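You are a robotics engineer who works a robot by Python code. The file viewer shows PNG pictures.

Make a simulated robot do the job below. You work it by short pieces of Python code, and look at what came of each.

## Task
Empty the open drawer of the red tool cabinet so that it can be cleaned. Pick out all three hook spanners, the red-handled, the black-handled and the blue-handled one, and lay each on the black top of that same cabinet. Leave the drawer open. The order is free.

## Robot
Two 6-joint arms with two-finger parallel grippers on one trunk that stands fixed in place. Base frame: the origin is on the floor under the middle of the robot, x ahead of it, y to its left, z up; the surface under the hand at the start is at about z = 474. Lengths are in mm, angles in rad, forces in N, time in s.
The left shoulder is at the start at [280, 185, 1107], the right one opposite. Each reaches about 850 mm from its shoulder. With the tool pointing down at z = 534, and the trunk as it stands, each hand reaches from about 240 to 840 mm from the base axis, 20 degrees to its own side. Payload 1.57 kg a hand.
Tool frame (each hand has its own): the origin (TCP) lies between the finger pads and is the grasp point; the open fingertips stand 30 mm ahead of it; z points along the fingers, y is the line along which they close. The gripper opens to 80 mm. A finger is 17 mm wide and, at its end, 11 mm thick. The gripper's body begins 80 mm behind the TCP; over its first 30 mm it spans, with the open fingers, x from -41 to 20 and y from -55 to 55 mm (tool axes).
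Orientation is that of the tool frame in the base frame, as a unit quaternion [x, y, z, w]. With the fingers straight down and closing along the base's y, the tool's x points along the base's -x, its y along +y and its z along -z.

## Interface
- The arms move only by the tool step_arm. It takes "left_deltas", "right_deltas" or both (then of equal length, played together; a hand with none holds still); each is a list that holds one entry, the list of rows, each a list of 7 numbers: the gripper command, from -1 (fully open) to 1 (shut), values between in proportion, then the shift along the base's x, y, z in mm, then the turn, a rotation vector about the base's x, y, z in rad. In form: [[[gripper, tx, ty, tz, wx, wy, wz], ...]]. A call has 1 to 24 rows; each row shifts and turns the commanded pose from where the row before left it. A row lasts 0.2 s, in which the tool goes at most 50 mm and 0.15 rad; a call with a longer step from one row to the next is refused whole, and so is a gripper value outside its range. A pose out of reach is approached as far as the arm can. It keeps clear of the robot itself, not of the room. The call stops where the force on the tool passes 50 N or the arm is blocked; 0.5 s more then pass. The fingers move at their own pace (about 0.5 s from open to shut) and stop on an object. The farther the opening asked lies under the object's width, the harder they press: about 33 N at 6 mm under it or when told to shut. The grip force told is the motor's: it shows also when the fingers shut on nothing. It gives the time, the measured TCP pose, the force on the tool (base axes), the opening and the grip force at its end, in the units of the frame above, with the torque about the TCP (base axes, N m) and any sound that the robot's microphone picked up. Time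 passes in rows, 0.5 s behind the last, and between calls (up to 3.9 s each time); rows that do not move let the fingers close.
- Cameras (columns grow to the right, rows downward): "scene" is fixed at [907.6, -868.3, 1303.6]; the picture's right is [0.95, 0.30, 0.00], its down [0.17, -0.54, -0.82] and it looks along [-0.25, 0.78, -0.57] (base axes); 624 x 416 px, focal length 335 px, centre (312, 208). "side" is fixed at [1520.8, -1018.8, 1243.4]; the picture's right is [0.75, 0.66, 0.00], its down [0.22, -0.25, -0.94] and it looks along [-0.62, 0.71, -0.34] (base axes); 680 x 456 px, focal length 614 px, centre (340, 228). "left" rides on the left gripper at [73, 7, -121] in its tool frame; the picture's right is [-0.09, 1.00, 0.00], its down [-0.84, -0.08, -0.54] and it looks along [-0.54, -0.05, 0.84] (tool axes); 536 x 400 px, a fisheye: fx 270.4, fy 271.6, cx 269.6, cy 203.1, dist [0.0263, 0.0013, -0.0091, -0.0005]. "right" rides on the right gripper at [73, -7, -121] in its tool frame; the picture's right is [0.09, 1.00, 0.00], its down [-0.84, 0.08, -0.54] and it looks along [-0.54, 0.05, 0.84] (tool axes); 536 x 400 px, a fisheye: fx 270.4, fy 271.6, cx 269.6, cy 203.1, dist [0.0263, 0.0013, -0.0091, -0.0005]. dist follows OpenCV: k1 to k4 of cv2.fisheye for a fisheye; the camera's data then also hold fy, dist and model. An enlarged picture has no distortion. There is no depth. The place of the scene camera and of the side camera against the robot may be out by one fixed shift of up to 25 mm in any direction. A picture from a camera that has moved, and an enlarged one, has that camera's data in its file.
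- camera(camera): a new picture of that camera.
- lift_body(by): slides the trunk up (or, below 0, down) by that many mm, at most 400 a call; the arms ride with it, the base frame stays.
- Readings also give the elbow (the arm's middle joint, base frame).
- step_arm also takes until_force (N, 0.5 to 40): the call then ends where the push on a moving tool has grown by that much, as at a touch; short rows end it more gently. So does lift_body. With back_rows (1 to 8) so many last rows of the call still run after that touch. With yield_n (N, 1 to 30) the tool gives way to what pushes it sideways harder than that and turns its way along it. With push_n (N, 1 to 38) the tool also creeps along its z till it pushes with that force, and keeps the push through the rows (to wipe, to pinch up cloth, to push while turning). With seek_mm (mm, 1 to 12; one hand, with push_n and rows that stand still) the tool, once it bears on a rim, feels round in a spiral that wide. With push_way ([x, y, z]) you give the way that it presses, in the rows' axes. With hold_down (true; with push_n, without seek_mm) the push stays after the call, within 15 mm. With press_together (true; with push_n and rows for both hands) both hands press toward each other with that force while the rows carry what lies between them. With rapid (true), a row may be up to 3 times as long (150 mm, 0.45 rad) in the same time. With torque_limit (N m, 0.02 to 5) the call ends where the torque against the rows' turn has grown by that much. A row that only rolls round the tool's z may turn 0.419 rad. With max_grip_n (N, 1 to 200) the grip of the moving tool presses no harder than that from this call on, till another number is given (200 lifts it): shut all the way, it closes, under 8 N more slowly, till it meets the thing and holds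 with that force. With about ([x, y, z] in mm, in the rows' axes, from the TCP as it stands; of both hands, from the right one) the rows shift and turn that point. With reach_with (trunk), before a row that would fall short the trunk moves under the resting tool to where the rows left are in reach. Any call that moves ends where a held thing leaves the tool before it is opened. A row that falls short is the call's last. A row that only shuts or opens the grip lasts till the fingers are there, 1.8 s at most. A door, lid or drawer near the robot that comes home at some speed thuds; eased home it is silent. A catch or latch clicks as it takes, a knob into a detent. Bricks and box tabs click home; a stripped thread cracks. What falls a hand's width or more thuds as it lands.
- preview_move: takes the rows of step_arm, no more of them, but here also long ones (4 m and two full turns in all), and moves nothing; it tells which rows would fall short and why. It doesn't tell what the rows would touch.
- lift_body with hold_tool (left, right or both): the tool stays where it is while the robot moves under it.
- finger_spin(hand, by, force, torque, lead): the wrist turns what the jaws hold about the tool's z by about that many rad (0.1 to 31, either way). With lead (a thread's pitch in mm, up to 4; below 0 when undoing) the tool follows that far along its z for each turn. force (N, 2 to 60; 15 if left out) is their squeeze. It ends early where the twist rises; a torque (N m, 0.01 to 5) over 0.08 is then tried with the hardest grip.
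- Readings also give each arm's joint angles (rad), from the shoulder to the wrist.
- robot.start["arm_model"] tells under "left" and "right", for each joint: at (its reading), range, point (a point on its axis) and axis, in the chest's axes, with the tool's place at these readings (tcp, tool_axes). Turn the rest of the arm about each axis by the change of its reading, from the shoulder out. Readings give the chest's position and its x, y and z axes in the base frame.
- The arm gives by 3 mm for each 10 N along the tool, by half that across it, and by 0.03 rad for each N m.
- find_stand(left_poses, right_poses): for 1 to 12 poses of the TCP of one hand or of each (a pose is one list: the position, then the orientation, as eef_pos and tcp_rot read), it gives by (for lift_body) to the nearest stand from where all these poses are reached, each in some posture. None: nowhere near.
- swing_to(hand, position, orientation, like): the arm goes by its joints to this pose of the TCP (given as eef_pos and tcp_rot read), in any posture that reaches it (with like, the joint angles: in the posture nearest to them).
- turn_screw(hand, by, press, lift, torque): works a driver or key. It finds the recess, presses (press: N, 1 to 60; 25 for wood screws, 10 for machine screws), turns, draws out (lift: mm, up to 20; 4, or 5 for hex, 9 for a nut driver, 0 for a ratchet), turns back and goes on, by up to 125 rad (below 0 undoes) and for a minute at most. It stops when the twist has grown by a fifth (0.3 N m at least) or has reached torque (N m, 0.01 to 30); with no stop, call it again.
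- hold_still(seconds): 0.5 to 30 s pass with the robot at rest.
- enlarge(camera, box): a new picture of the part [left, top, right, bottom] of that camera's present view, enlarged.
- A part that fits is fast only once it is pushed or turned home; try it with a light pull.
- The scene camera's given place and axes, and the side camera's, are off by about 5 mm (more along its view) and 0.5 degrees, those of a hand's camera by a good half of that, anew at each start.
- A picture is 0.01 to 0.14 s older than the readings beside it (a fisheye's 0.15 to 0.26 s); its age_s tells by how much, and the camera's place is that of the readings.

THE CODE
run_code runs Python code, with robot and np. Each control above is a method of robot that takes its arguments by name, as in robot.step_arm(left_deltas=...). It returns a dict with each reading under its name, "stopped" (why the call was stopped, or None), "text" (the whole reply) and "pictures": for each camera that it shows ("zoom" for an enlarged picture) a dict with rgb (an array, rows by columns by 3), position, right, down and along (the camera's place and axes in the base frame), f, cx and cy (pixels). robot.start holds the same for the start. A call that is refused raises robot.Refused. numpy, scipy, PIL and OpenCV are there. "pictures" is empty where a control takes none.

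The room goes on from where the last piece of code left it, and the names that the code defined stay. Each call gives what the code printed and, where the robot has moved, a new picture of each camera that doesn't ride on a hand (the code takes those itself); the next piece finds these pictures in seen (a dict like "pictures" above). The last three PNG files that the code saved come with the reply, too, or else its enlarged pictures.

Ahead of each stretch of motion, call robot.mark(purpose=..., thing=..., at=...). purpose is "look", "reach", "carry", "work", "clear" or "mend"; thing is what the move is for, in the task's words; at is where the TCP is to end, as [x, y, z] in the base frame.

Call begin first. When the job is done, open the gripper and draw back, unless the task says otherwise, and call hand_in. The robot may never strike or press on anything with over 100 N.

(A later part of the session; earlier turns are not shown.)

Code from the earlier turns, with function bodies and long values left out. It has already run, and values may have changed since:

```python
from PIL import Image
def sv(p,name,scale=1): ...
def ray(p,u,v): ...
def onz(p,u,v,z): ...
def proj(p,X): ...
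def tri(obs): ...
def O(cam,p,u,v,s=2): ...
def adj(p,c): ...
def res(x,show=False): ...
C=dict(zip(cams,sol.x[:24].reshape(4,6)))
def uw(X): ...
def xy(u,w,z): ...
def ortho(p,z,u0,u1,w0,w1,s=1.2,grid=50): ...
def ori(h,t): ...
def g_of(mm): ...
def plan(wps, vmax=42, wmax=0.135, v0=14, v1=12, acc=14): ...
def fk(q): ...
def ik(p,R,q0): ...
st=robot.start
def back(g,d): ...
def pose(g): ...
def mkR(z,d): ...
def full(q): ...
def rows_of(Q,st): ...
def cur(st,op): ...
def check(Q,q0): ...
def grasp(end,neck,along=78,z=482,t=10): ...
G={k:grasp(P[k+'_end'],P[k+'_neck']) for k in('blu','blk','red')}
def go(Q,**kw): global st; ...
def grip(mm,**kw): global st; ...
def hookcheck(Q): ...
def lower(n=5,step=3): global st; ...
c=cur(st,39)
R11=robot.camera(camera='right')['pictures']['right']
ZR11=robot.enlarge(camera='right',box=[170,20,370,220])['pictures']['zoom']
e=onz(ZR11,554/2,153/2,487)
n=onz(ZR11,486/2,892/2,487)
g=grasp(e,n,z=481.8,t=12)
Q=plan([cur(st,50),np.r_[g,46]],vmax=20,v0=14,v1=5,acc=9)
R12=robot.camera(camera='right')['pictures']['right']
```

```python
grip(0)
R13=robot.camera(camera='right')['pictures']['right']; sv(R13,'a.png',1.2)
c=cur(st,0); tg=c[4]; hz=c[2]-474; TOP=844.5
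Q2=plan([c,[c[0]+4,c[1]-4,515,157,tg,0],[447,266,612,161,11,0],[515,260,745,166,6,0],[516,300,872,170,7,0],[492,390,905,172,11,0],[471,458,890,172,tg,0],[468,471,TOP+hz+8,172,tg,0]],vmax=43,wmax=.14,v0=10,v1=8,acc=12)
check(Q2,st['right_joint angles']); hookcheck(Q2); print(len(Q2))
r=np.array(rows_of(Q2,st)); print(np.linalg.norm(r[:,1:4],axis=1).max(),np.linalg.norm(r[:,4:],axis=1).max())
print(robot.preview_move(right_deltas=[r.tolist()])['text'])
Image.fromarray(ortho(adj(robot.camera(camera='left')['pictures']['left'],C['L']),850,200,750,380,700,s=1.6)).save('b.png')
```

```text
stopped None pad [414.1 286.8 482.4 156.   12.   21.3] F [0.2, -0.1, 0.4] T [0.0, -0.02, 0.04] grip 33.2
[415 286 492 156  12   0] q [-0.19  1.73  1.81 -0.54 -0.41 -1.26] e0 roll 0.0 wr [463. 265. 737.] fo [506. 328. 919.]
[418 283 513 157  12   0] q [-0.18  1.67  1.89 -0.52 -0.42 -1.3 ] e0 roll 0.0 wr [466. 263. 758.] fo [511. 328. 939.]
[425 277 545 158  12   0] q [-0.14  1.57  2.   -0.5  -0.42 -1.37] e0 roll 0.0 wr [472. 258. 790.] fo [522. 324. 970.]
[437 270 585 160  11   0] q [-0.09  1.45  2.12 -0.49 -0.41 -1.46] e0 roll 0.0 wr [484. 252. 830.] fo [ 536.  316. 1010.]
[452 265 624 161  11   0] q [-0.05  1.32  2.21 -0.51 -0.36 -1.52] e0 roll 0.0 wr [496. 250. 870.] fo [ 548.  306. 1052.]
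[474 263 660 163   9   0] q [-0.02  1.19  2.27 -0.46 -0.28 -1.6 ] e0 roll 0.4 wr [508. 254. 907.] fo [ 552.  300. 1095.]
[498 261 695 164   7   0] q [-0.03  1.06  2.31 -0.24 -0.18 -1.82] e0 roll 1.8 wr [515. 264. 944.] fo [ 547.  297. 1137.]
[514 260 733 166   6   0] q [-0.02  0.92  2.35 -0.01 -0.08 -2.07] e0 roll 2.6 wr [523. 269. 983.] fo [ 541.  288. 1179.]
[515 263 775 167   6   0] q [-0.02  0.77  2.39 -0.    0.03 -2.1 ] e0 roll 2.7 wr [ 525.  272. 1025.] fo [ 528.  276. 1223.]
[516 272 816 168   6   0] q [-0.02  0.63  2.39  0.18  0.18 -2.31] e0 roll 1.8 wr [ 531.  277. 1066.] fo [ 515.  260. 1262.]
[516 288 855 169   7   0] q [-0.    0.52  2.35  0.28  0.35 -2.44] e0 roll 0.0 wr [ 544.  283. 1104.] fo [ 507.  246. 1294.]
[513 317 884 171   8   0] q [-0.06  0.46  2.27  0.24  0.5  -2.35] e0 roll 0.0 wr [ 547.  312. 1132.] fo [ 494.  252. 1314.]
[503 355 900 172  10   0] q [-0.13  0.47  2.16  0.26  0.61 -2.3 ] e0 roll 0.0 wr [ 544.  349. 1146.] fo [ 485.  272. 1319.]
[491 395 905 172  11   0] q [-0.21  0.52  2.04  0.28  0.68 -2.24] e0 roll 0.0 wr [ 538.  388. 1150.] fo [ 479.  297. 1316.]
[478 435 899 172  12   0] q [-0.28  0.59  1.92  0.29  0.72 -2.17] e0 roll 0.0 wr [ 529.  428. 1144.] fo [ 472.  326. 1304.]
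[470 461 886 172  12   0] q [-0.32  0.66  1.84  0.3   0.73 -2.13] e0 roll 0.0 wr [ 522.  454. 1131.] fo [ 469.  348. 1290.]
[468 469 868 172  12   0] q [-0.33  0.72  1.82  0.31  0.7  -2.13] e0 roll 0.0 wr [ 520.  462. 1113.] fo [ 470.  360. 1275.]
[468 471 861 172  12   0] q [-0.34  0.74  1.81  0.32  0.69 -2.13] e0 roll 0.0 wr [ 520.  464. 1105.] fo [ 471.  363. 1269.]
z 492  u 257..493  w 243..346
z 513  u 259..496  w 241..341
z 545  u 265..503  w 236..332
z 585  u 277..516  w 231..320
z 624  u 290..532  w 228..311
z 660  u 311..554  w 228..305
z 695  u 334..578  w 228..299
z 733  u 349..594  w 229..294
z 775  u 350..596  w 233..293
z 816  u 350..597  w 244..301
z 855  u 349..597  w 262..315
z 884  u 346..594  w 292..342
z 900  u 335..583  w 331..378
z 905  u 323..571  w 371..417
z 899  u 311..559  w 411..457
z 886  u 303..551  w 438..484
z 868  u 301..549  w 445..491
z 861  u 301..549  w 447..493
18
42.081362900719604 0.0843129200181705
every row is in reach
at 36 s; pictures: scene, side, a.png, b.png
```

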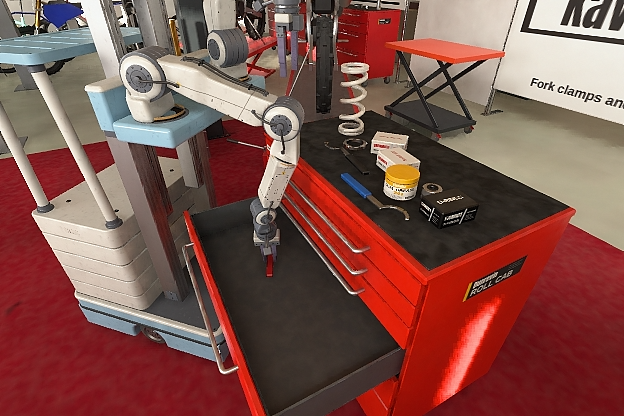

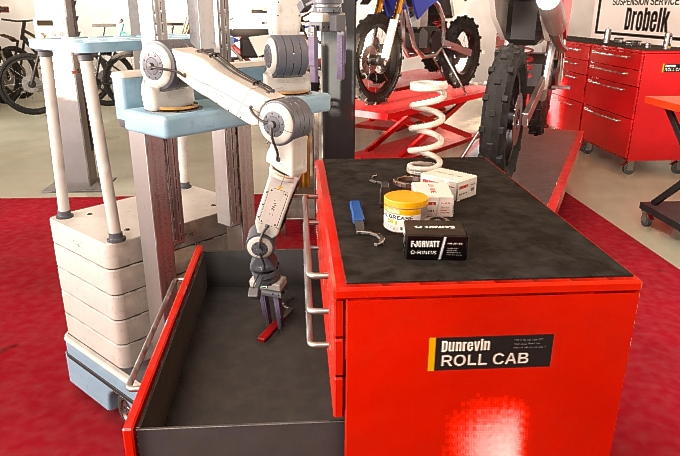

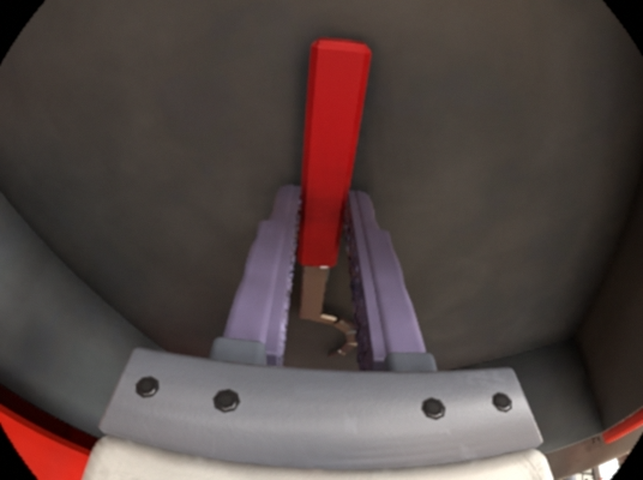

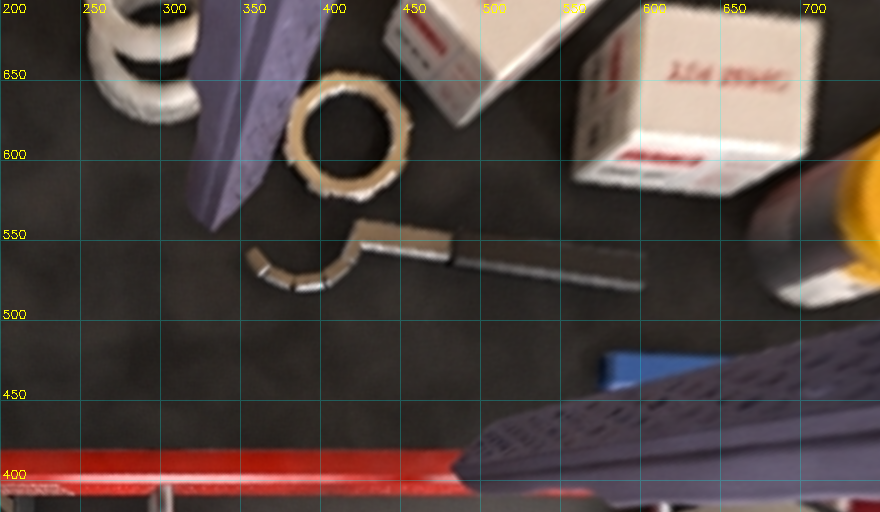

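```python
robot.mark(purpose='carry',thing='red-handled hook spanner',at=full([468,471,TOP+hz,172,tg])[0].round(1).tolist())
go(Q2)
if st['stopped'] is None and 18<st['right_opening']<24 and np.linalg.norm(cur(st,0)[:3]-Q2[-1][:3])<5:
    lower(n=6,step=3)
R14=robot.camera(camera='right')['pictures']['right']; sv(R14,'a.png',1.5)
sv(robot.enlarge(camera='scene',box=[260,100,440,225])['pictures']['zoom'],'b.png',1.5)
```

```text
stopped None t 39.7 pad [468.2 470.1 861.1 171.6  12.2  21.3] F [0.3, 0.1, -1.3] T [-0.03, -0.01, -0.01] grip 33.7 q [-0.335, 0.745, 0.0, 1.808, 0.323, 0.682, -2.136] chest [280.1, -0.1, 1110.3]
stopped stopped in row 5 (right hand): the force on the tool changed by as much as was asked; the commanded pose now lies on the row's line, as far along as the tool got pad [469.  470.6 852.8 171.6  12.3  21.3] F [0.1, 0.1, -2.3] T [-0.05, -0.03, 0.02]
at 41 s; pictures: scene, side, a.png, b.png
```

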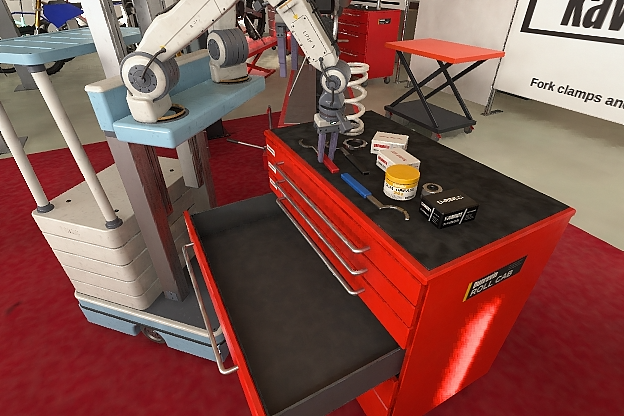

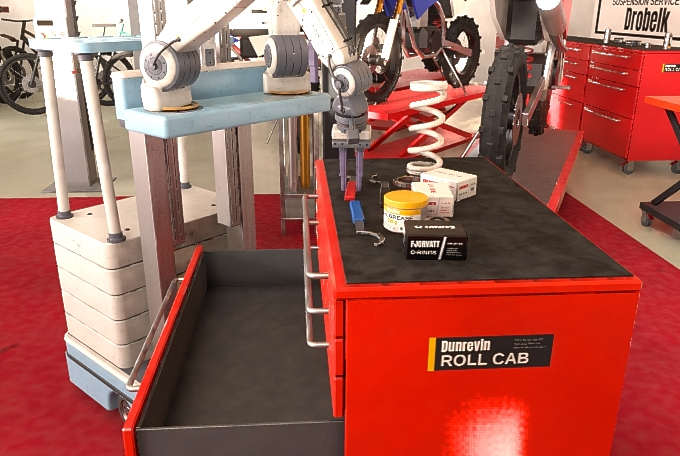

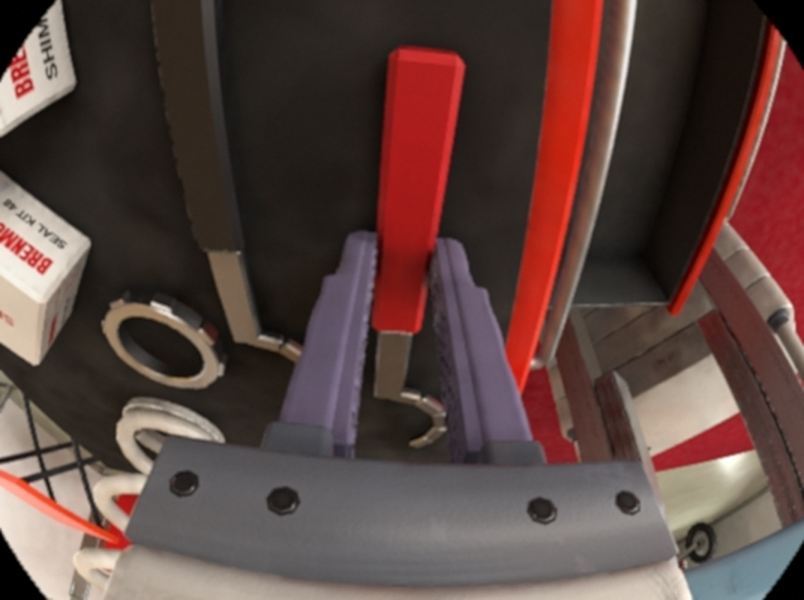

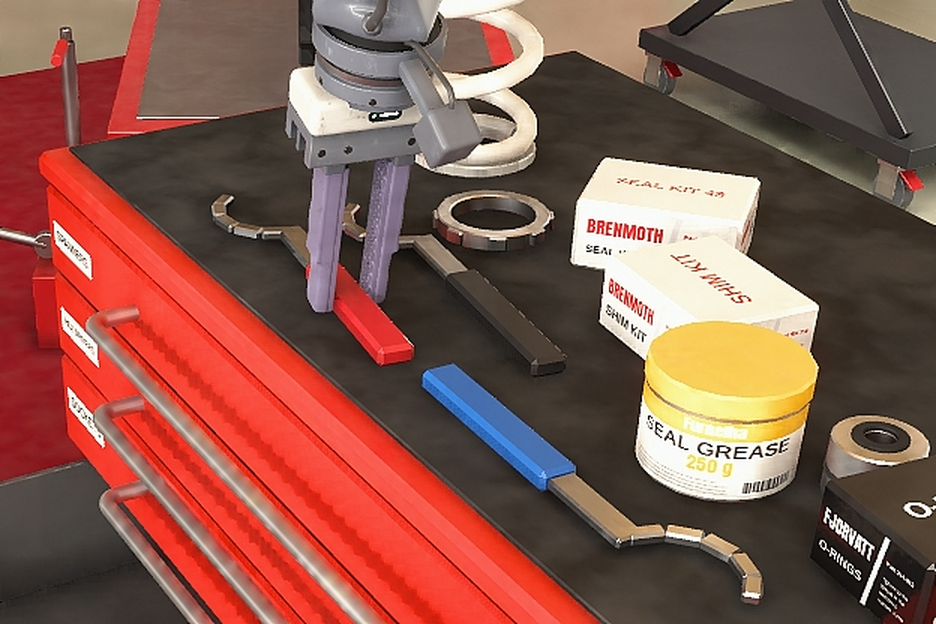

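```python
c=cur(st,39)
Q=plan([c,[c[0]+6,c[1]-2,c[2]+36,c[3],c[4],40],[510,400,965,c[3],8,70],[545,320,1000,c[3],5,80]],vmax=42,v0=14,v1=10)
rows=[[g_of(39),0,0,0,0,0,0]]+rows_of(Q,st)
pv=robot.preview_move(right_deltas=[rows])['text']; print(pv)
if 'every row is in reach' in pv:
    robot.mark(purpose='clear',thing='red-handled hook spanner',at=full(Q[-1])[0].round(1).tolist())
    st=robot.step_arm(right_deltas=[rows]); print(st['text'])
sv(robot.enlarge(camera='scene',box=[250,50,590,300])['pictures']['zoom'],'a.png',2)
sv(robot.camera(camera='left')['pictures']['left'],'b.png',2)
sv(robot.camera(camera='right')['pictures']['right'],'c.png',2)
```

```text
every row is in reach
t: 43.7
left_eef_pos: [535.5, 65.3, 1102.3]
left_tcp_rot: [-0.001, 1.0, 0.0, 0.0]
left_wrist_force: [0.8, -0.1, -0.4]
left_ft_torque: [-0.02, -0.01, -0.01]
left_opening: 80.0
left_grasp_force: 0.0
left_joint angles: [-0.438, -0.073, 0.0, 2.161, 0.0, 1.054, 0.438]
left_elbow: [290.7, 180.6, 1437.9]
right_eef_pos: [613.5, -160.3, 1023.7]
right_tcp_rot: [0.892, -0.45, -0.038, -0.019]
right_wrist_force: [-0.6, -0.8, -0.3]
right_ft_torque: [0.02, -0.02, 0.04]
right_opening: 78.6
right_grasp_force: 0.0
right_joint angles: [-0.028, 0.223, 0.0, 2.103, 0.093, 0.866, -2.241]
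right_elbow: [384.2, -178.9, 1419.3]
right joints allow a turn about the tool's z of: [5.236, -0.698]
trunk travel left (down, up): [-702.0, 288.0]
chest position: [280.0, -0.1, 1110.3]
chest axes: [[1.0, 0.0, -0.0001], [0.0, 1.0, 0.0], [0.0001, 0.0, 1.0]]
at 44 s; pictures: scene, side, a.png, b.png, c.png
```

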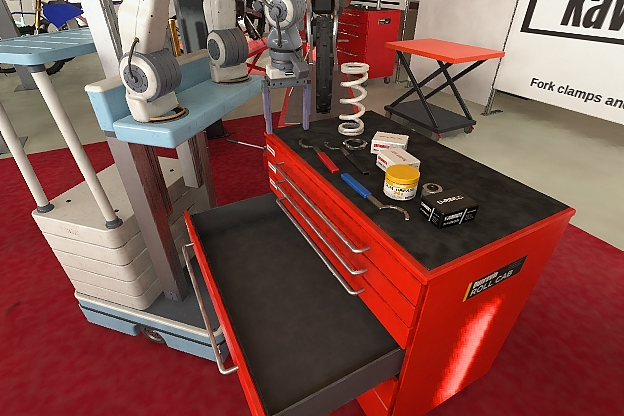

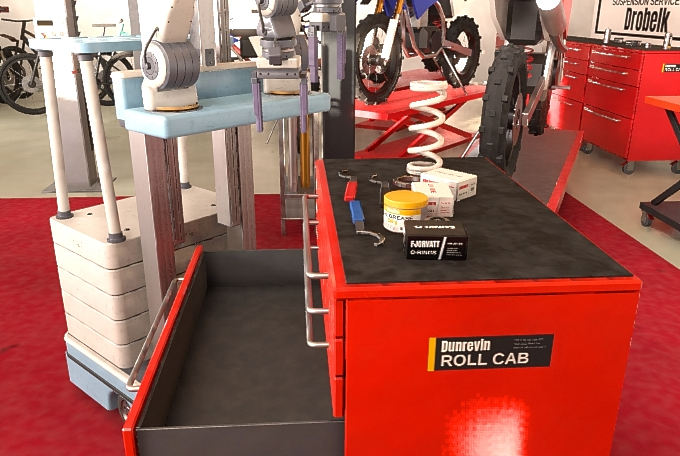

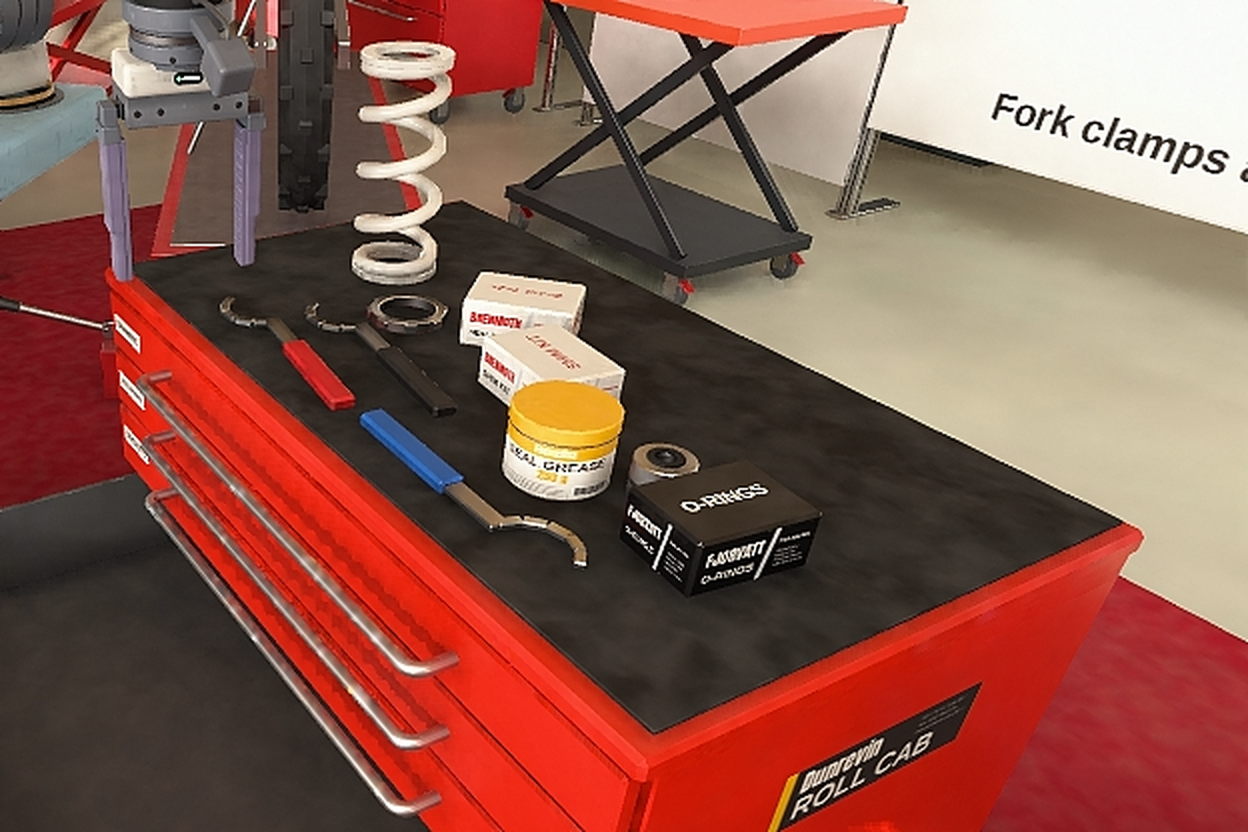

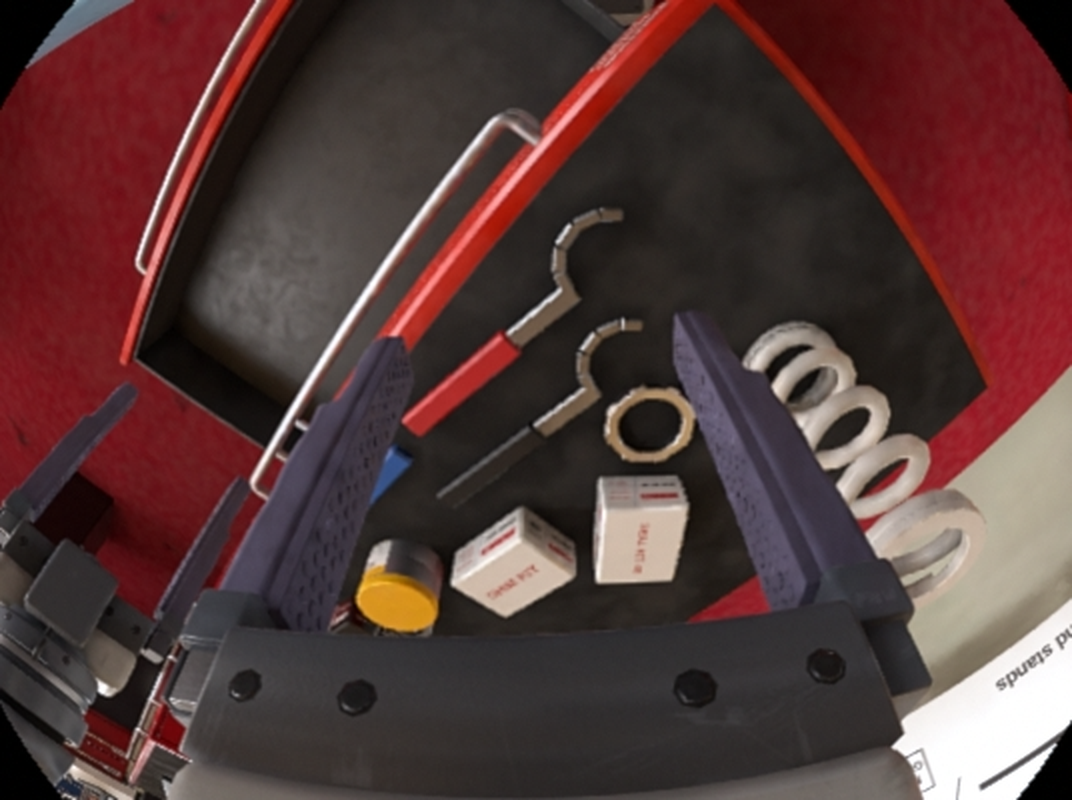

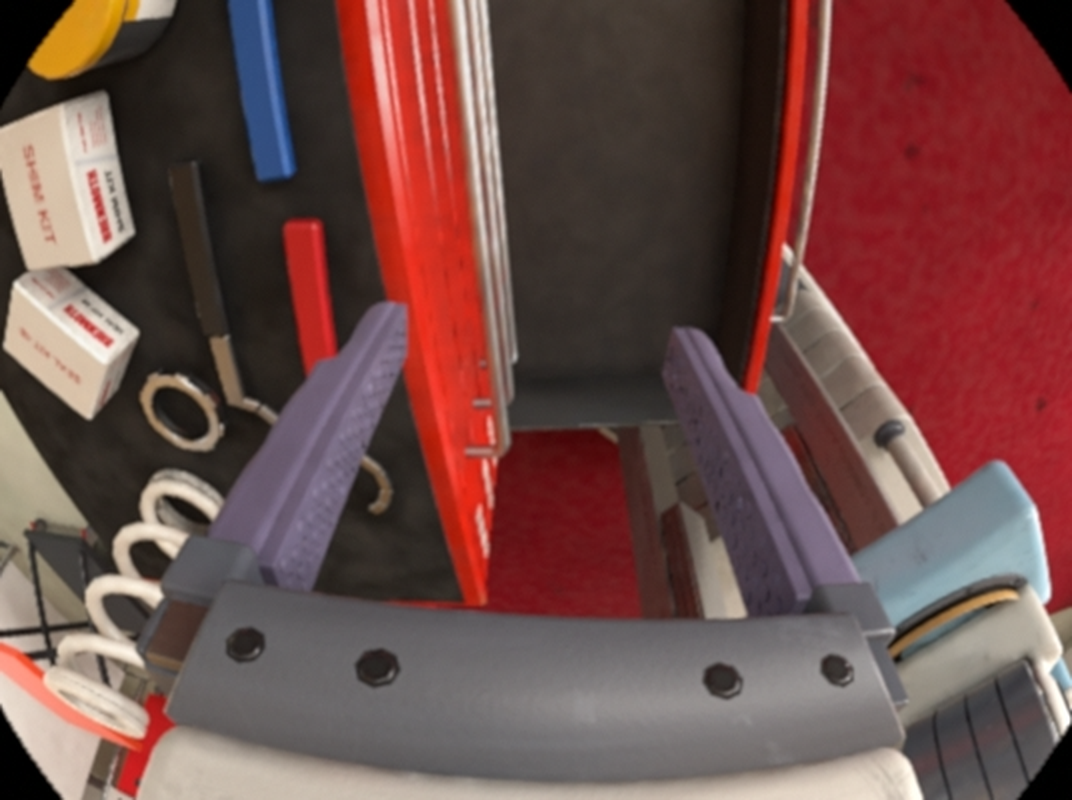

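Request:
hand_in()

```text
Handed in.
```

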